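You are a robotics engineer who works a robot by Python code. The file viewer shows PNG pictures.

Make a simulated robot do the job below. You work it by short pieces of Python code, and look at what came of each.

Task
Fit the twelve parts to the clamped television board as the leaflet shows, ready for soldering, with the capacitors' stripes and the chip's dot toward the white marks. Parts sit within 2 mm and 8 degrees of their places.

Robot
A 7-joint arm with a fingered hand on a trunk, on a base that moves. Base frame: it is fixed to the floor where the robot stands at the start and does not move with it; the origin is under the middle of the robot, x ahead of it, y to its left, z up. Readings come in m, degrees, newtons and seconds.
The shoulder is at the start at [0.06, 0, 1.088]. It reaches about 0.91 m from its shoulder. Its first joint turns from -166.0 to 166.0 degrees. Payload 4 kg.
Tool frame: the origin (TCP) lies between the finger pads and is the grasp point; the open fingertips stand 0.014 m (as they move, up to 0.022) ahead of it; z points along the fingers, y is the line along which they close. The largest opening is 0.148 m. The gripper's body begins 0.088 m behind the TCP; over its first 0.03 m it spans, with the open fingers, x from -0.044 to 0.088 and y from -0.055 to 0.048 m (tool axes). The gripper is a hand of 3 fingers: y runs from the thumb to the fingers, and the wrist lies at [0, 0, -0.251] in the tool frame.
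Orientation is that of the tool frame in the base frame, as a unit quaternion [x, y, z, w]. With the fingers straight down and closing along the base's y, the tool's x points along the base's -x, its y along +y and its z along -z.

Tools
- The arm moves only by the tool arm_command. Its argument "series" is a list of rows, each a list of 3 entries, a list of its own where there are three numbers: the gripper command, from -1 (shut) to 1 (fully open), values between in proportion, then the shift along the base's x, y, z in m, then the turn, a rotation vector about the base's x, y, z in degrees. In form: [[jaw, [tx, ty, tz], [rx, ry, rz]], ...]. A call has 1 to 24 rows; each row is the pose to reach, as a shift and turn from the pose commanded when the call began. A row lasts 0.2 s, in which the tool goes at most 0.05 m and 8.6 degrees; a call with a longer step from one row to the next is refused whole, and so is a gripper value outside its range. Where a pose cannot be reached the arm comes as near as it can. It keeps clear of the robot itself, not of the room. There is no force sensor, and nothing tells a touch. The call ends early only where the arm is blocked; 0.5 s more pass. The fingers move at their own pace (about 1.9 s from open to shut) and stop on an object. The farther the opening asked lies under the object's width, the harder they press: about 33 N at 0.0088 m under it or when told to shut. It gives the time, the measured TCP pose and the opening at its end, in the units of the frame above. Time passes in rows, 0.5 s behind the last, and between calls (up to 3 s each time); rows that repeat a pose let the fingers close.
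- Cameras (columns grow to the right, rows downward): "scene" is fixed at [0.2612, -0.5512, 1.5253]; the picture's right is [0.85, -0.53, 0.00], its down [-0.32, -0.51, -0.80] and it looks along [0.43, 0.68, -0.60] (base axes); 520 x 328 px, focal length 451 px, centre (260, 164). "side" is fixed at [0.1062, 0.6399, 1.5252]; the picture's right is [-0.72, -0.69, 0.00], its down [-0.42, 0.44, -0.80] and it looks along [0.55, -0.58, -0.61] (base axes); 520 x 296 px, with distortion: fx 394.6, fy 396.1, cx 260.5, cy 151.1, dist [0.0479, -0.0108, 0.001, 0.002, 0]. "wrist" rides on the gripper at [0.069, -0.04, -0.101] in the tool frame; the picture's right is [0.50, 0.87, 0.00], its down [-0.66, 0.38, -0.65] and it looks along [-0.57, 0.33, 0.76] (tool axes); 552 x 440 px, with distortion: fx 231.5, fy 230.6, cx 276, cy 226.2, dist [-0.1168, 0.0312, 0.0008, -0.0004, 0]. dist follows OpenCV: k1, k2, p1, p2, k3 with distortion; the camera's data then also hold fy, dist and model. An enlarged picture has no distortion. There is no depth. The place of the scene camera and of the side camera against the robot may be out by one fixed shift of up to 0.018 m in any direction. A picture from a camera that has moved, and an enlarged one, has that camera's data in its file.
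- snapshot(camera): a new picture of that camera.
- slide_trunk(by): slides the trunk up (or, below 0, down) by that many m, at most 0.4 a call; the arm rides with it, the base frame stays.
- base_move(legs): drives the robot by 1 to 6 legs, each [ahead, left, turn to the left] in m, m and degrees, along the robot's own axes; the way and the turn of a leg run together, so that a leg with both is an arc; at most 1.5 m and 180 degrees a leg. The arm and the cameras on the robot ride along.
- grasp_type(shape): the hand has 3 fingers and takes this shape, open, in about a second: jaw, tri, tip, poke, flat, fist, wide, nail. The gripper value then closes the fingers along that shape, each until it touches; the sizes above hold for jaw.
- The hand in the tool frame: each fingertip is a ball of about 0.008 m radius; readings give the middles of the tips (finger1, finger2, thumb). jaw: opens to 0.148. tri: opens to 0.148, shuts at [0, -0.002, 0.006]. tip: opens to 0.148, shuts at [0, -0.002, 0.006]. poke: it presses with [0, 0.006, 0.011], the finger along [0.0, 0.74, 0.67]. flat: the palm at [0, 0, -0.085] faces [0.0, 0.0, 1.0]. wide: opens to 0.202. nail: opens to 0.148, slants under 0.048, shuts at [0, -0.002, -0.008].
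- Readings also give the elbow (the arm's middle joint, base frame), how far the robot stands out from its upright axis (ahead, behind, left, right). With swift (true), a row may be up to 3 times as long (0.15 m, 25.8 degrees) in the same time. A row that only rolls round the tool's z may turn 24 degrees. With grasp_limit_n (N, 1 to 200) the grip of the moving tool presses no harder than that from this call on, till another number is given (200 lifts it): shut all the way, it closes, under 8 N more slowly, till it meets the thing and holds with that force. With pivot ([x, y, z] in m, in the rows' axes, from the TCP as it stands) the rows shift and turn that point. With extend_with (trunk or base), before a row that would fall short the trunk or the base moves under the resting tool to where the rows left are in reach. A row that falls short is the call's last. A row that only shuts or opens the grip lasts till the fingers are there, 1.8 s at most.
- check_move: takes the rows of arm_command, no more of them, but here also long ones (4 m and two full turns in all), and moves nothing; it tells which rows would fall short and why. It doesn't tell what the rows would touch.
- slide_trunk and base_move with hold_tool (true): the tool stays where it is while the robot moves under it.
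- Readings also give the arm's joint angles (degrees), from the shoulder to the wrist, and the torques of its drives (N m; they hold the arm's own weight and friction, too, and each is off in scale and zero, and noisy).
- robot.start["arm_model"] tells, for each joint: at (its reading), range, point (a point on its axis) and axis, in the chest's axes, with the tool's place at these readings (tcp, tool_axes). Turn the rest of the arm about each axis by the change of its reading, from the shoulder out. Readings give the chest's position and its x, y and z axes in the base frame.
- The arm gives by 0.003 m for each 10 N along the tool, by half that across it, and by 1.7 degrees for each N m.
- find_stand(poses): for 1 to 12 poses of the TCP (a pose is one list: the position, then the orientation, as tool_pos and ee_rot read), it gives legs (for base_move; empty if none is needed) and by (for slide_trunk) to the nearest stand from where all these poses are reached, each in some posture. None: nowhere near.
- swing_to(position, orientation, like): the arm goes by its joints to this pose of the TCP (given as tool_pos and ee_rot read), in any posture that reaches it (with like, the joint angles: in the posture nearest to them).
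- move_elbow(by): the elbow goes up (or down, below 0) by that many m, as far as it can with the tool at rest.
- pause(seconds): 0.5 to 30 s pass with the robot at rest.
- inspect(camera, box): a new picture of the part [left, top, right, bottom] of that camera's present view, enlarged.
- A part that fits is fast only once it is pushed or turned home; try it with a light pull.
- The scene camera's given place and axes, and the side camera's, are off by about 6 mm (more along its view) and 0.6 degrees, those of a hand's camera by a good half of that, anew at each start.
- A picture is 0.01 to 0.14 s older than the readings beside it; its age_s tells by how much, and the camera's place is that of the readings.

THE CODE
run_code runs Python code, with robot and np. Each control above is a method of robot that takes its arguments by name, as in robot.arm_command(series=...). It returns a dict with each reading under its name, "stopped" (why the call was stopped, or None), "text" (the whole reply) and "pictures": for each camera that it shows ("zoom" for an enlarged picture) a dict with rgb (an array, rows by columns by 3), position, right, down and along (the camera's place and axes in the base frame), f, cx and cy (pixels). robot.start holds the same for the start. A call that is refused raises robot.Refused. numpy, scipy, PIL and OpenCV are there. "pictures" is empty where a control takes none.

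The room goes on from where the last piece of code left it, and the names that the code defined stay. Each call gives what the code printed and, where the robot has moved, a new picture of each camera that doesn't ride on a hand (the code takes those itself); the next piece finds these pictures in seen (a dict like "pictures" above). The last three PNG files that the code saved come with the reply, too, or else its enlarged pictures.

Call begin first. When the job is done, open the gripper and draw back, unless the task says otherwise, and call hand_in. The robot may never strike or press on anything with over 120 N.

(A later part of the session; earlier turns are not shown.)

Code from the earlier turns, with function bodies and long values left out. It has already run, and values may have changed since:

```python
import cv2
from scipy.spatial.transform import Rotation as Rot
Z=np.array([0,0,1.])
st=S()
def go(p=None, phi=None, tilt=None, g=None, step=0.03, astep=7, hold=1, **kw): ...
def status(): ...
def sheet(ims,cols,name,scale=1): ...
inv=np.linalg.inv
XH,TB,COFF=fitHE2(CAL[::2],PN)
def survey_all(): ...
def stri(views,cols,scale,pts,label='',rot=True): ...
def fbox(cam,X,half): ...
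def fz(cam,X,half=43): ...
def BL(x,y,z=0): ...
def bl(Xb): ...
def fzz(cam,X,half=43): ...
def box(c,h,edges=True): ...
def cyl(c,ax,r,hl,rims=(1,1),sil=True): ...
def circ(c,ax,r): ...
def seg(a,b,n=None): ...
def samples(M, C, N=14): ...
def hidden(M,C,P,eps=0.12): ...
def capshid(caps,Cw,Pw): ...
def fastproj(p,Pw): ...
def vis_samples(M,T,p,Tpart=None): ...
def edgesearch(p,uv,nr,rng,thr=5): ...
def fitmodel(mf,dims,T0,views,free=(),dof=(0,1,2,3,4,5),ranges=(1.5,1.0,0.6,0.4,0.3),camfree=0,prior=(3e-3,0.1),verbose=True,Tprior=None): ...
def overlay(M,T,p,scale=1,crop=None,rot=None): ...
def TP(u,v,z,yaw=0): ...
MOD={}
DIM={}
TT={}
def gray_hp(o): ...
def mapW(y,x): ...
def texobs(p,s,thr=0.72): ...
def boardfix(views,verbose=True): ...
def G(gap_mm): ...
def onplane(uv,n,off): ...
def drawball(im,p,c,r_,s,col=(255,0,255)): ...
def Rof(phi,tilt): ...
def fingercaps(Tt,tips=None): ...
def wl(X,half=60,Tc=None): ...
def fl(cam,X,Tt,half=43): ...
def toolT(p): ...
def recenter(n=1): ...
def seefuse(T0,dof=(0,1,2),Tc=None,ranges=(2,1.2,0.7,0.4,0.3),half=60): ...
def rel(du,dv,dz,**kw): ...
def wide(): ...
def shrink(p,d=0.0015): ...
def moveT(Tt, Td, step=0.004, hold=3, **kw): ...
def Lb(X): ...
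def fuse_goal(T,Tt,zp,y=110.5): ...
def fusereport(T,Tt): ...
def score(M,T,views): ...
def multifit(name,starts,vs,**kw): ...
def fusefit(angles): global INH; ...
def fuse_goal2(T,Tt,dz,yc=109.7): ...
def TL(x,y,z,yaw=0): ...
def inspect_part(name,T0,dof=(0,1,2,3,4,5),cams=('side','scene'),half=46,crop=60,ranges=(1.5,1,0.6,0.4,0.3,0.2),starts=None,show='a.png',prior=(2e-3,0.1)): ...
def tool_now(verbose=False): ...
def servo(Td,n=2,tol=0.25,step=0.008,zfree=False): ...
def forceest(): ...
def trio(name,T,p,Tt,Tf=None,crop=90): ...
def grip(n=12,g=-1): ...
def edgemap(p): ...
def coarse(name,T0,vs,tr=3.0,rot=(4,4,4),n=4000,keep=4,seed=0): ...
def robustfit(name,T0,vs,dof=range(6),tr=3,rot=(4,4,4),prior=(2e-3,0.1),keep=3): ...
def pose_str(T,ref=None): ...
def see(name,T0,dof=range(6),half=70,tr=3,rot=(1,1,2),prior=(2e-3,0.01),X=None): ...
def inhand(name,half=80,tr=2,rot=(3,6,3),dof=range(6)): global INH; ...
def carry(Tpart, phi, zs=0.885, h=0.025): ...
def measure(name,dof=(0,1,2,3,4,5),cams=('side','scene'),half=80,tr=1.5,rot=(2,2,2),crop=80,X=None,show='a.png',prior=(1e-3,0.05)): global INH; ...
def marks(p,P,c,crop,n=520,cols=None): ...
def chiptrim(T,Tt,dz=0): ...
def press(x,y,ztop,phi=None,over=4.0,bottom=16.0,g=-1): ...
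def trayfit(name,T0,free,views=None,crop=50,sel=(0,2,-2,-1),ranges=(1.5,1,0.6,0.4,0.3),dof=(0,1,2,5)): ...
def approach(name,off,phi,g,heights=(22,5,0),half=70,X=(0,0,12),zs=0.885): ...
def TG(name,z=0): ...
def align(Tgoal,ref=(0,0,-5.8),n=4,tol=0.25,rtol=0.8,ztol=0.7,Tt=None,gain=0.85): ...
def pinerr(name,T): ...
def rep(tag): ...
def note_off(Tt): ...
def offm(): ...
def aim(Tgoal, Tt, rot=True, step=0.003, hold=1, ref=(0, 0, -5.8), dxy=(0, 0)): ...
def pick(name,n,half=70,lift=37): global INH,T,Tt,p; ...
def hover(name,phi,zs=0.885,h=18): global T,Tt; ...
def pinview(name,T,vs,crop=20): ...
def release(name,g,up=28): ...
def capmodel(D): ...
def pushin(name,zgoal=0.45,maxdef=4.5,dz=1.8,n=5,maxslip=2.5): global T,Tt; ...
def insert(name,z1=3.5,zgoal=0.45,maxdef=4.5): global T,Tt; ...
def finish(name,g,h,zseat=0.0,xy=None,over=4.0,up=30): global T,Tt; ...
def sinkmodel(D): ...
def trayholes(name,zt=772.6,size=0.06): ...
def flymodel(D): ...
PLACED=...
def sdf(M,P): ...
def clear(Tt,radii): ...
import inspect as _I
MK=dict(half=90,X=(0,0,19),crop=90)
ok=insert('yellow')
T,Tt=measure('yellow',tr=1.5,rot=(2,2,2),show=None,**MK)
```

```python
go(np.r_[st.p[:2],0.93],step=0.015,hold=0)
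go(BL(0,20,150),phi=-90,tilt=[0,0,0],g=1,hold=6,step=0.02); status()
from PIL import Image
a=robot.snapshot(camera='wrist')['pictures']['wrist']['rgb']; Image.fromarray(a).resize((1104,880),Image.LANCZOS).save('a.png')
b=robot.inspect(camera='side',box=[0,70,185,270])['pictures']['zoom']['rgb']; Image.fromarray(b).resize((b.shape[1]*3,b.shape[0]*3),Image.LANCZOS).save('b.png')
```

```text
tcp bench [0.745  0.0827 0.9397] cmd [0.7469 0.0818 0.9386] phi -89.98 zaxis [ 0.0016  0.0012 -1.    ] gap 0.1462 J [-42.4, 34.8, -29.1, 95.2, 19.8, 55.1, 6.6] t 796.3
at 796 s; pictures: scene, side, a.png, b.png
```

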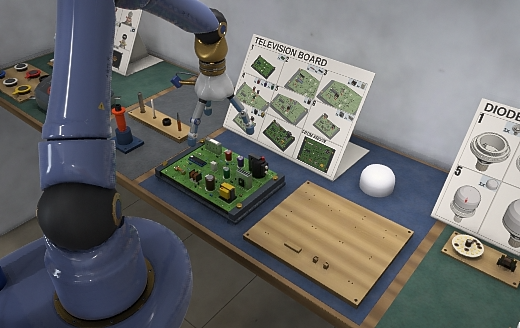

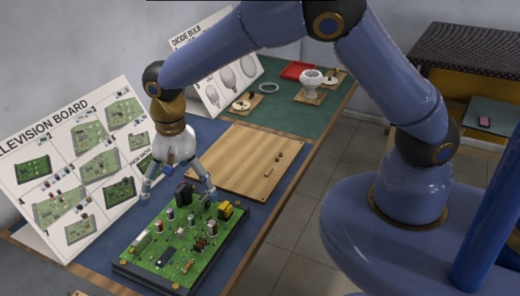

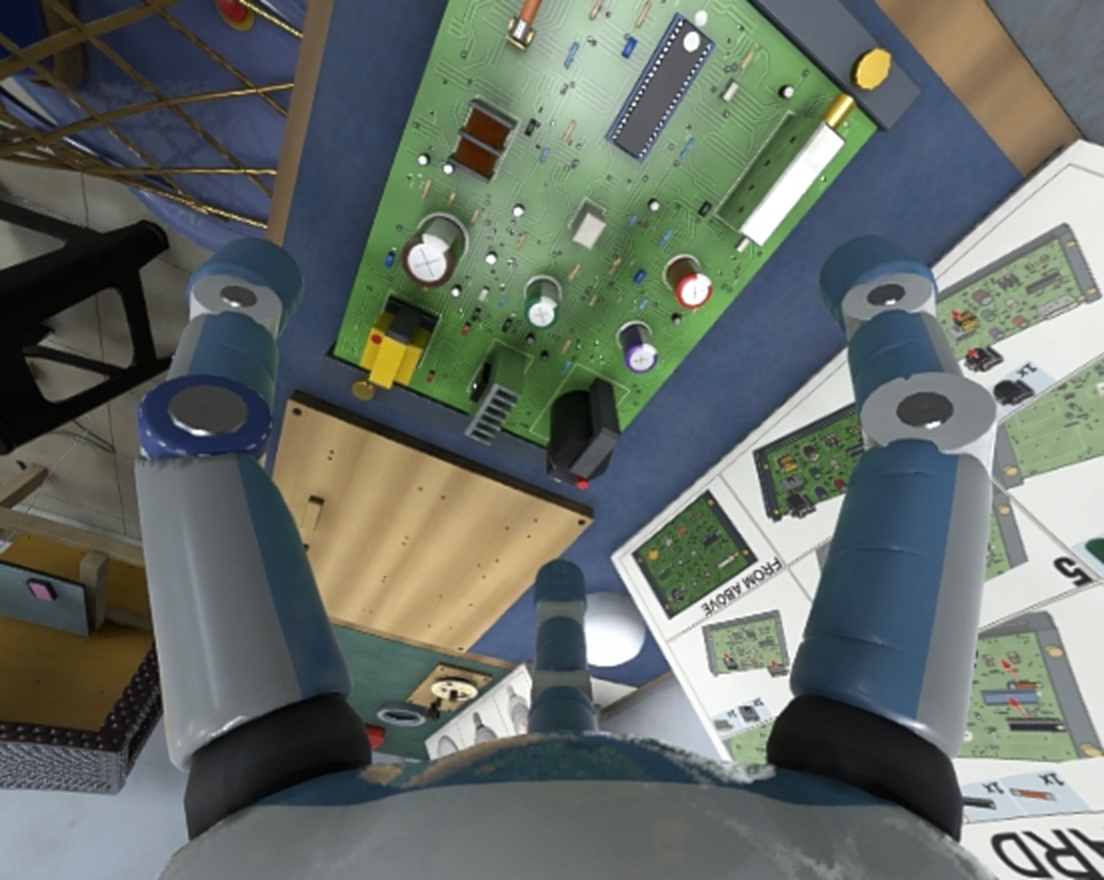

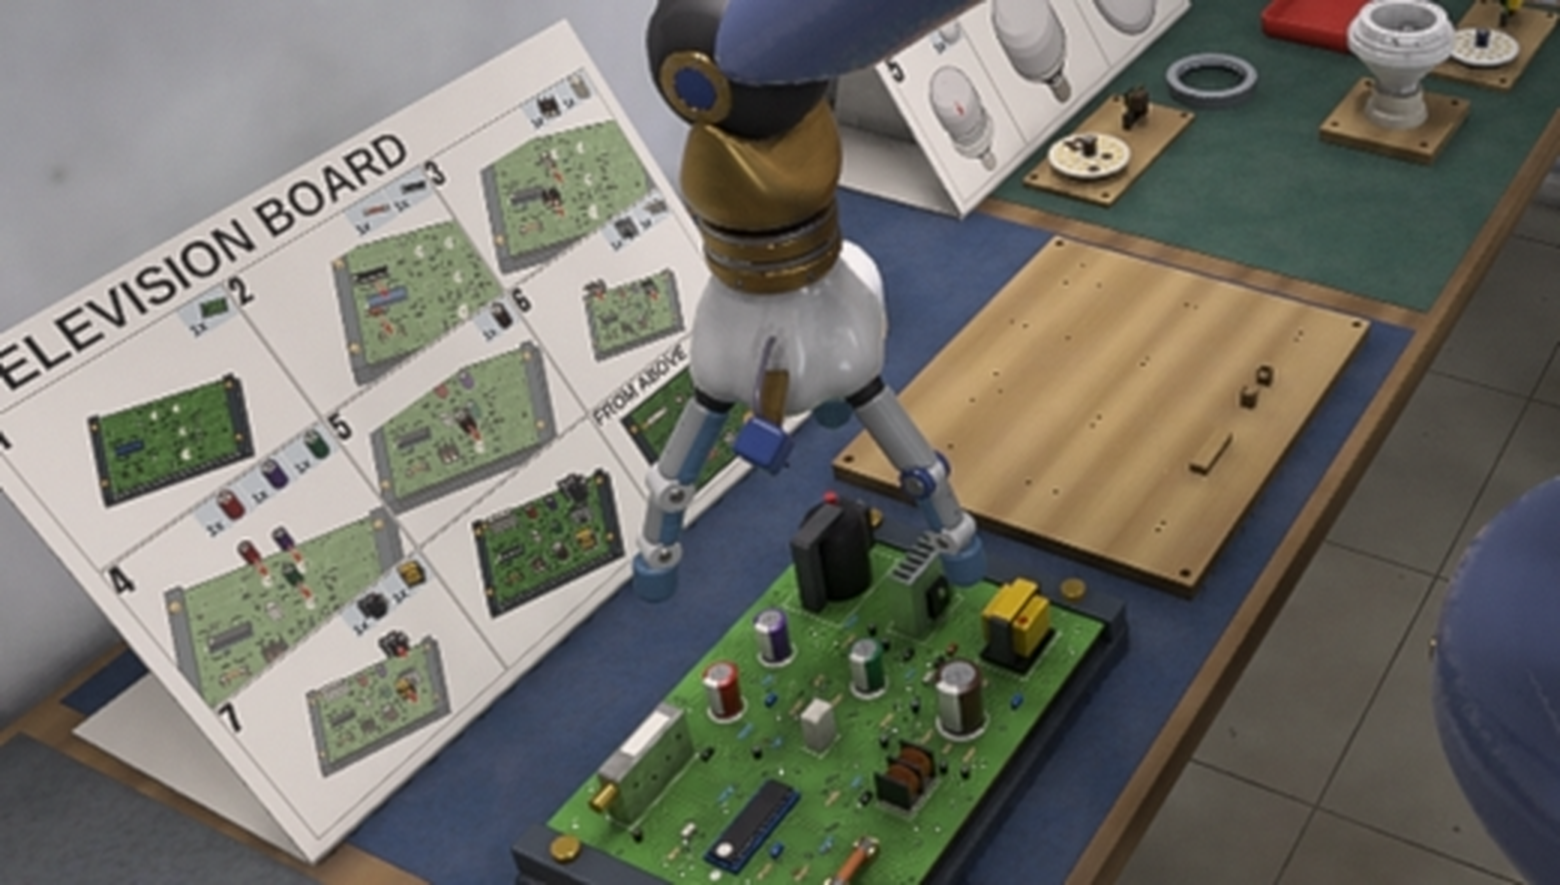

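```python
go(BL(0,50,125),hold=4,step=0.015)
Tc=boardfix(wide()); Tt=Tc@inv(XH); ims=[]
for name,T0 in PLACED.items():
    X=T0[:3,3]+Z*(0.0 if name in('fuse','chip') else 0.014)
    half=55 if name in ('fly','tuner','chip','sink') else 42
    vs=[shrink(wl(X,half,Tc))]+[fl(c,X,Tt) for c in ('side','scene')]
    T=multifit(name,[T0],vs,dof=(0,1,2,3,4,5),prior=(2e-3,0.1),ranges=(1,0.6,0.4,0.3,0.2)); L=inv(TB)@T; L0=inv(TB)@T0
    print(name,(L[:3,3]*1000).round(2),Rot.from_matrix(L[:3,:3]).as_euler('xyz',degrees=True).round(2),'| before',(L0[:3,3]*1000).round(2),Rot.from_matrix(L0[:3,:3]).as_euler('xyz',degrees=True).round(2))
    M=MOD[name](DIM[name]); ims.append(cv2.resize(overlay(M,T,vs[1],crop=(110 if half>50 else 70,440)),(380,380)))
sheet(ims,4,'a.png')
```

```text
boardfix n 401 err 0.035 tool shift mm [0.07 0.17 0.86] rot [ 0.05  0.03 -0.06]
score [0.6652 0.6302 0.6796]
fuse [-63.86 110.37   8.42] [0.17 2.35 0.03] | before [-64.  110.4   8.4] [ 0.  0. -0.]
score [0.6928 0.896  0.9153]
chip [ -2.02 107.94   8.24] [ 0.55  0.1  -0.42] | before [ -2.  108.    8.3] [ 0.  0. -0.]
score [0.6632 0.8388 0.8462]
choke [-59.92  53.91   0.44] [-0.3  0.1  0.6] | before [-60.   54.    0.5] [ 0.  0. -0.]
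score [0.6734 0.7888 0.68  ]
xtal [ 0.28 45.23  1.08] [-0.71 -0.4  -0.32] | before [ 0.  45.4  1.2] [ 0.  0. -0.]
score [0.7467 0.765  0.8682]
red [60.23 48.5   0.12] [ 0.73 -0.15 -0.35] | before [60.  48.3  0. ] [ 0.  0. -0.]
score [0.7869 0.7898 0.8144]
purple [60.15  3.46 -0.01] [ 0.05  0.08 -0.75] | before [60.   3.4  0. ] [ 0.  0. -0.]
score [0.8152 0.7687 0.7442]
green [ 0.16 -0.71 -0.1 ] [-0.03 -0.02 -0.46] | before [ 0.  -0.7  0. ] [ 0.  0. -0.]
score [0.8096 0.788  0.7657]
brown [-59.87  -0.62  -0.15] [-0.14 -0.05  0.15] | before [-60.   -0.6   0. ] [ 0.  0. -0.]
score [0.7486 0.426  0.7643]
sink [  2.06 -60.02   0.06] [-0.01 -0.07 -0.99] | before [  2. -60.   0.] [ 0.  0. -0.]
score [0.5637 0.8118 0.7502]
tuner [ 61.22 108.29  -0.01] [0.48 1.54 0.12] | before [ 61.5 107.8   0. ] [ 0.  0. -0.]
score [0.6775 0.4263 0.7387]
fly [ 60.14 -59.96   0.21] [ 0.18 -0.05 -0.31] | before [ 59.99 -59.96   0.1 ] [ 0.13 -0.03 -0.47]
score [0.5672 0.6695 0.7369]
yellow [-59.89 -60.05   0.19] [0.06 0.15 0.26] | before [-60.09 -60.01   0.22] [0.03 0.15 0.11]
at 798 s; pictures: scene, side, a.png
```

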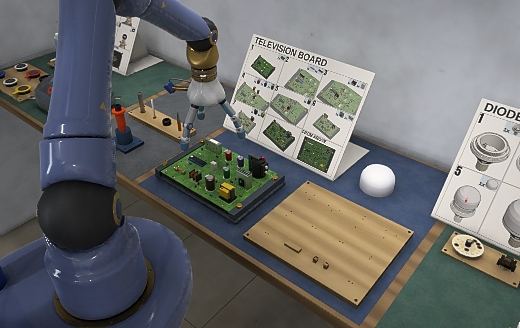

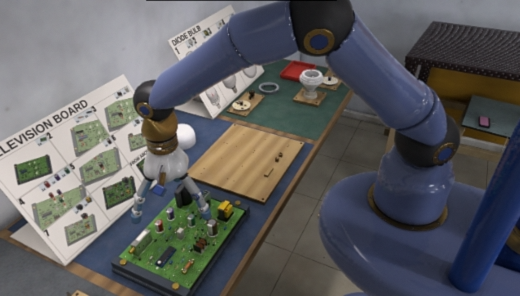

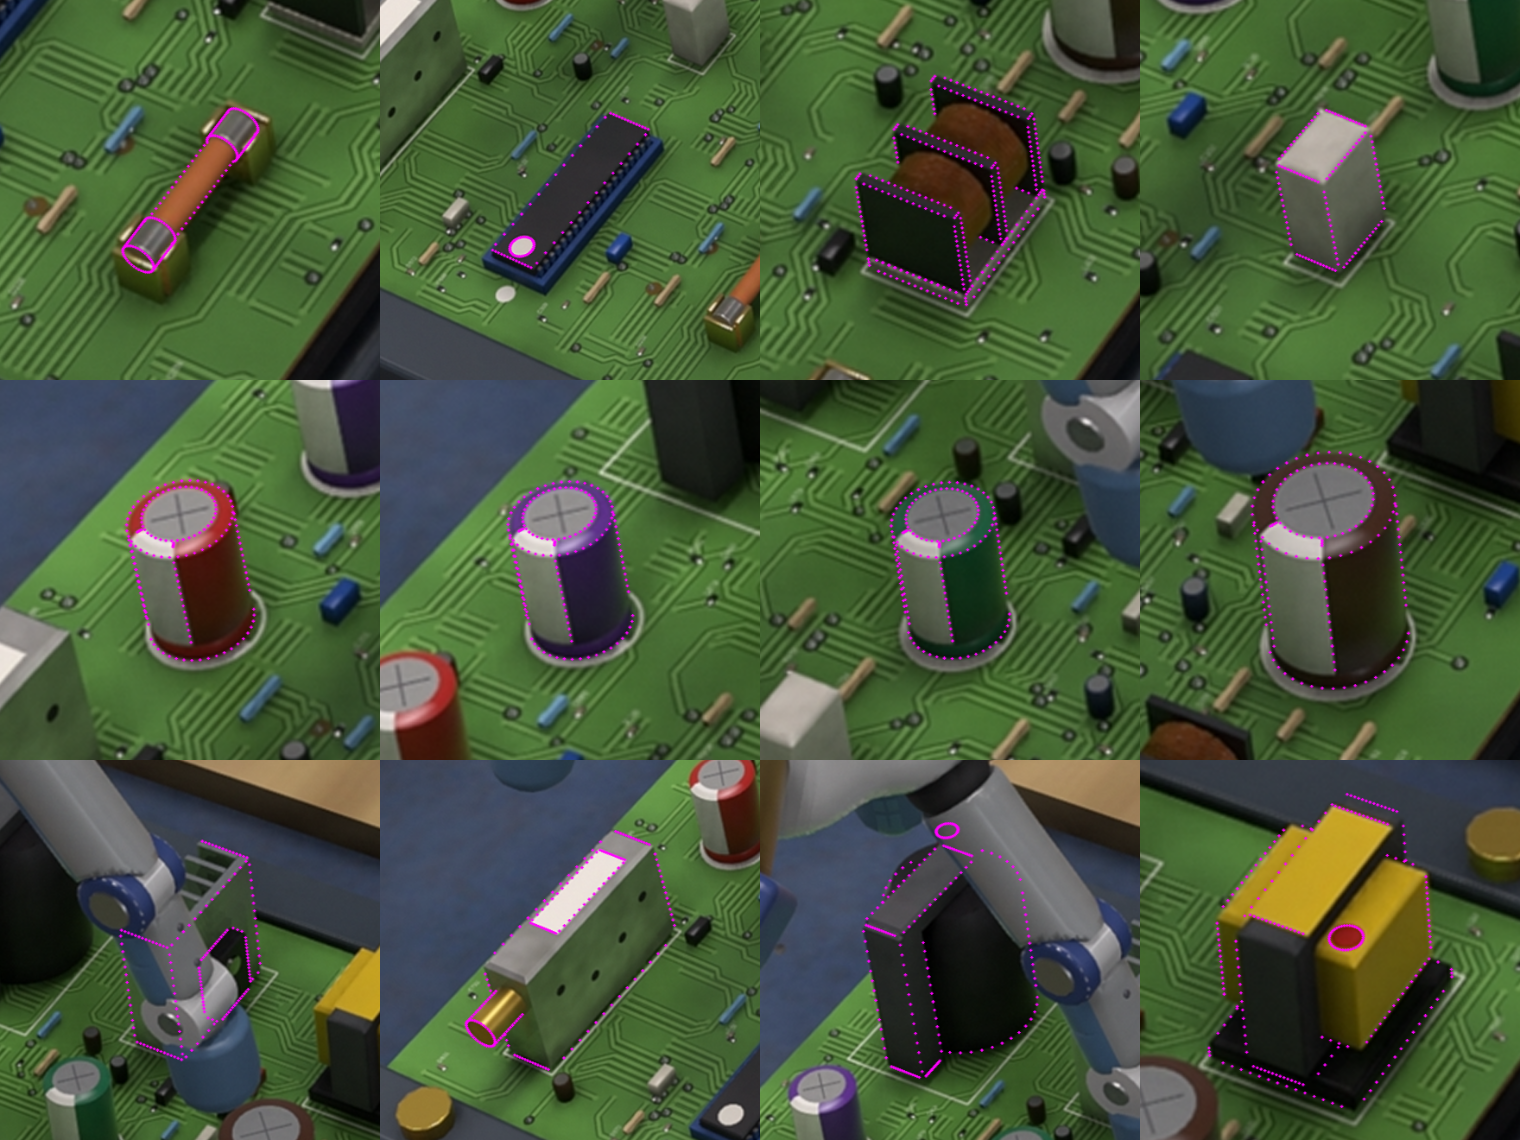

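```python
for k in ('xtal','choke','red','brown','sink','tuner'):
    print(k,{a:round(float(b),2) for a,b in DIM[k].items()}, pose_str(TT[k],TB))
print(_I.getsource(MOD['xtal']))
ims=[]
for cam in ('side','scene'):
    q=fzz(cam,BL(0,45,8),half=22); ims.append(q['rgb'])
sheet(ims,2,'a.png')
```

```text
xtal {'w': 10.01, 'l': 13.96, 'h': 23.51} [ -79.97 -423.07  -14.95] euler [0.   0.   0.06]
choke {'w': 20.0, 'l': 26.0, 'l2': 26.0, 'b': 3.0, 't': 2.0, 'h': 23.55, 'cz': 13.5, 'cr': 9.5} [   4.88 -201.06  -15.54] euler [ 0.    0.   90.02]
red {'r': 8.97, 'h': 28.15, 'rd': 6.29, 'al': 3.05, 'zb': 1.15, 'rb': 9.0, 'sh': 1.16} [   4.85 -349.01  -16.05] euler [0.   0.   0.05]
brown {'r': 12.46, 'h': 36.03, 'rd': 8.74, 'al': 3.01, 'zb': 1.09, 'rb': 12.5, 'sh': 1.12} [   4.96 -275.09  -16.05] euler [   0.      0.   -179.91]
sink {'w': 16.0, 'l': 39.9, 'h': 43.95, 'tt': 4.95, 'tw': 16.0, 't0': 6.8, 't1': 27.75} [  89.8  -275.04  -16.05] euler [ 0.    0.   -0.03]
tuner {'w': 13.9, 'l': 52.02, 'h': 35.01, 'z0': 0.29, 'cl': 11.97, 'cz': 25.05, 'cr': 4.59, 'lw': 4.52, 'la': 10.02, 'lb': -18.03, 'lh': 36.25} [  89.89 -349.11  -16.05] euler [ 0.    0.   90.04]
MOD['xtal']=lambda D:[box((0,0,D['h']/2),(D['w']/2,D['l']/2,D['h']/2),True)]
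at 798 s; pictures: a.png
```

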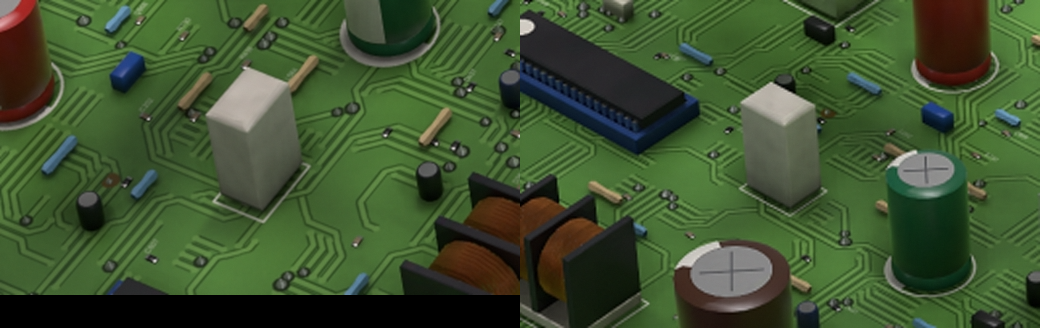

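```python
rel(-20,0,70,step=0.015,hold=0); rel(-130,0,50,step=0.025,hold=2); status()
st.r=robot.pause(seconds=3)
a=robot.inspect(camera='scene',box=[290,125,345,180])['pictures']['zoom']['rgb']
b=robot.inspect(camera='scene',box=[150,130,295,225])['pictures']['zoom']['rgb']
c=robot.inspect(camera='side',box=[105,175,260,296])['pictures']['zoom']['rgb']
Image.fromarray(a).resize((a.shape[1]*2,a.shape[0]*2),Image.LANCZOS).save('a.png')
Image.fromarray(b).resize((b.shape[1]*2,b.shape[0]*2),Image.LANCZOS).save('b.png')
Image.fromarray(c).resize((c.shape[1]*2,c.shape[0]*2),Image.LANCZOS).save('c.png')
```

```text
tcp bench [0.5965 0.111  1.0346] cmd [0.5969 0.1118 1.0336] phi -89.98 zaxis [ 0.0044  0.0007 -1.    ] gap 0.1462 J [-64.3, 7.3, -32.4, 114.4, 4.5, 59.3, 30.2] t 800.9
at 804 s; pictures: scene, side, a.png, b.png, c.png
```

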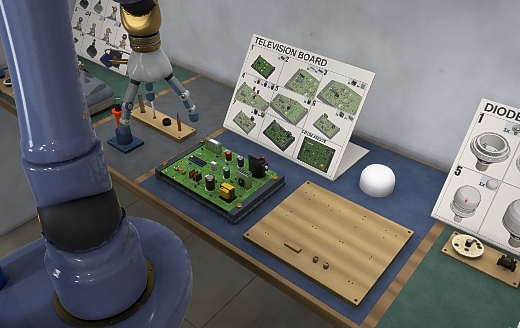

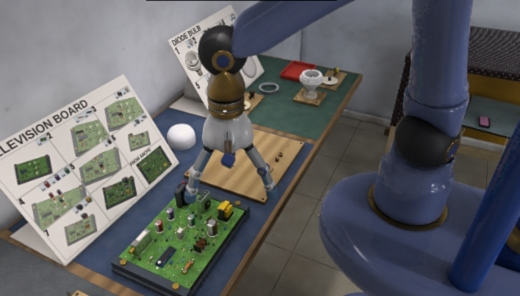

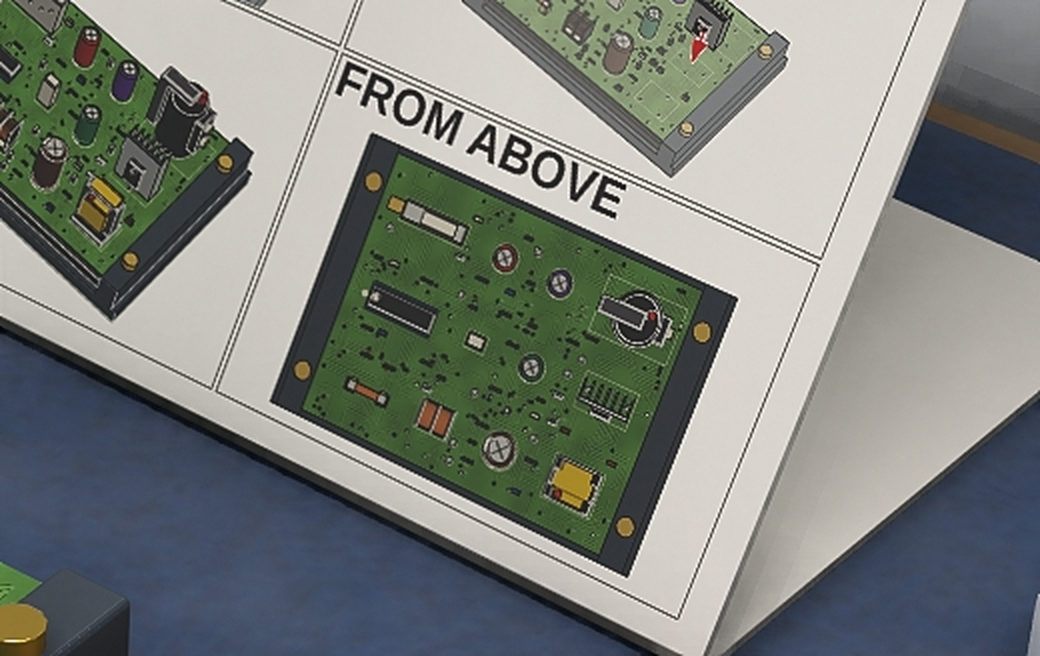

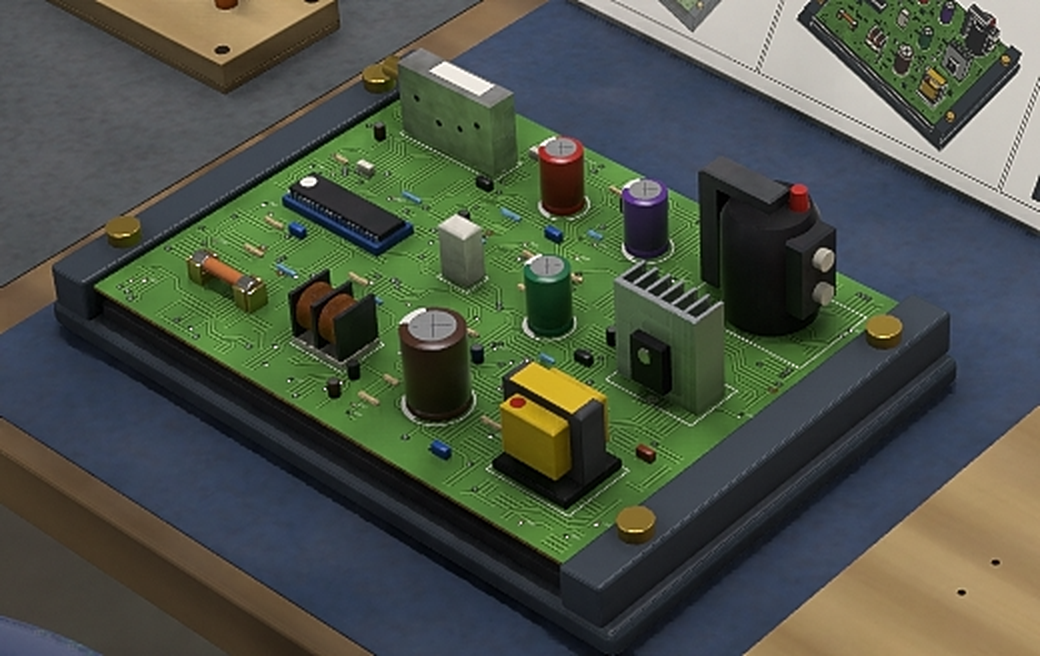

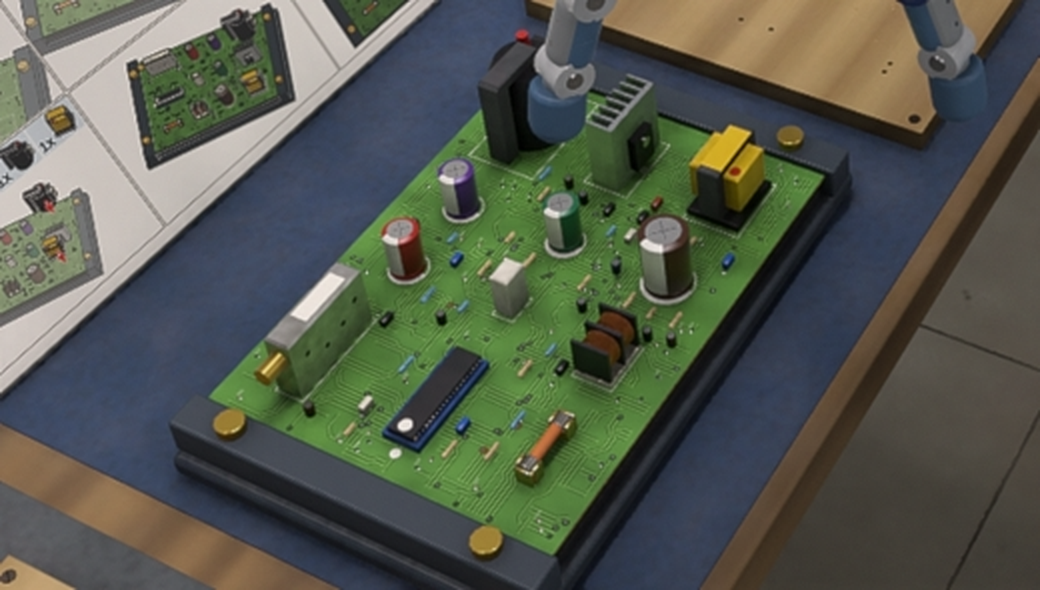

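Request:
hand_in()

```text
Handed in.
```

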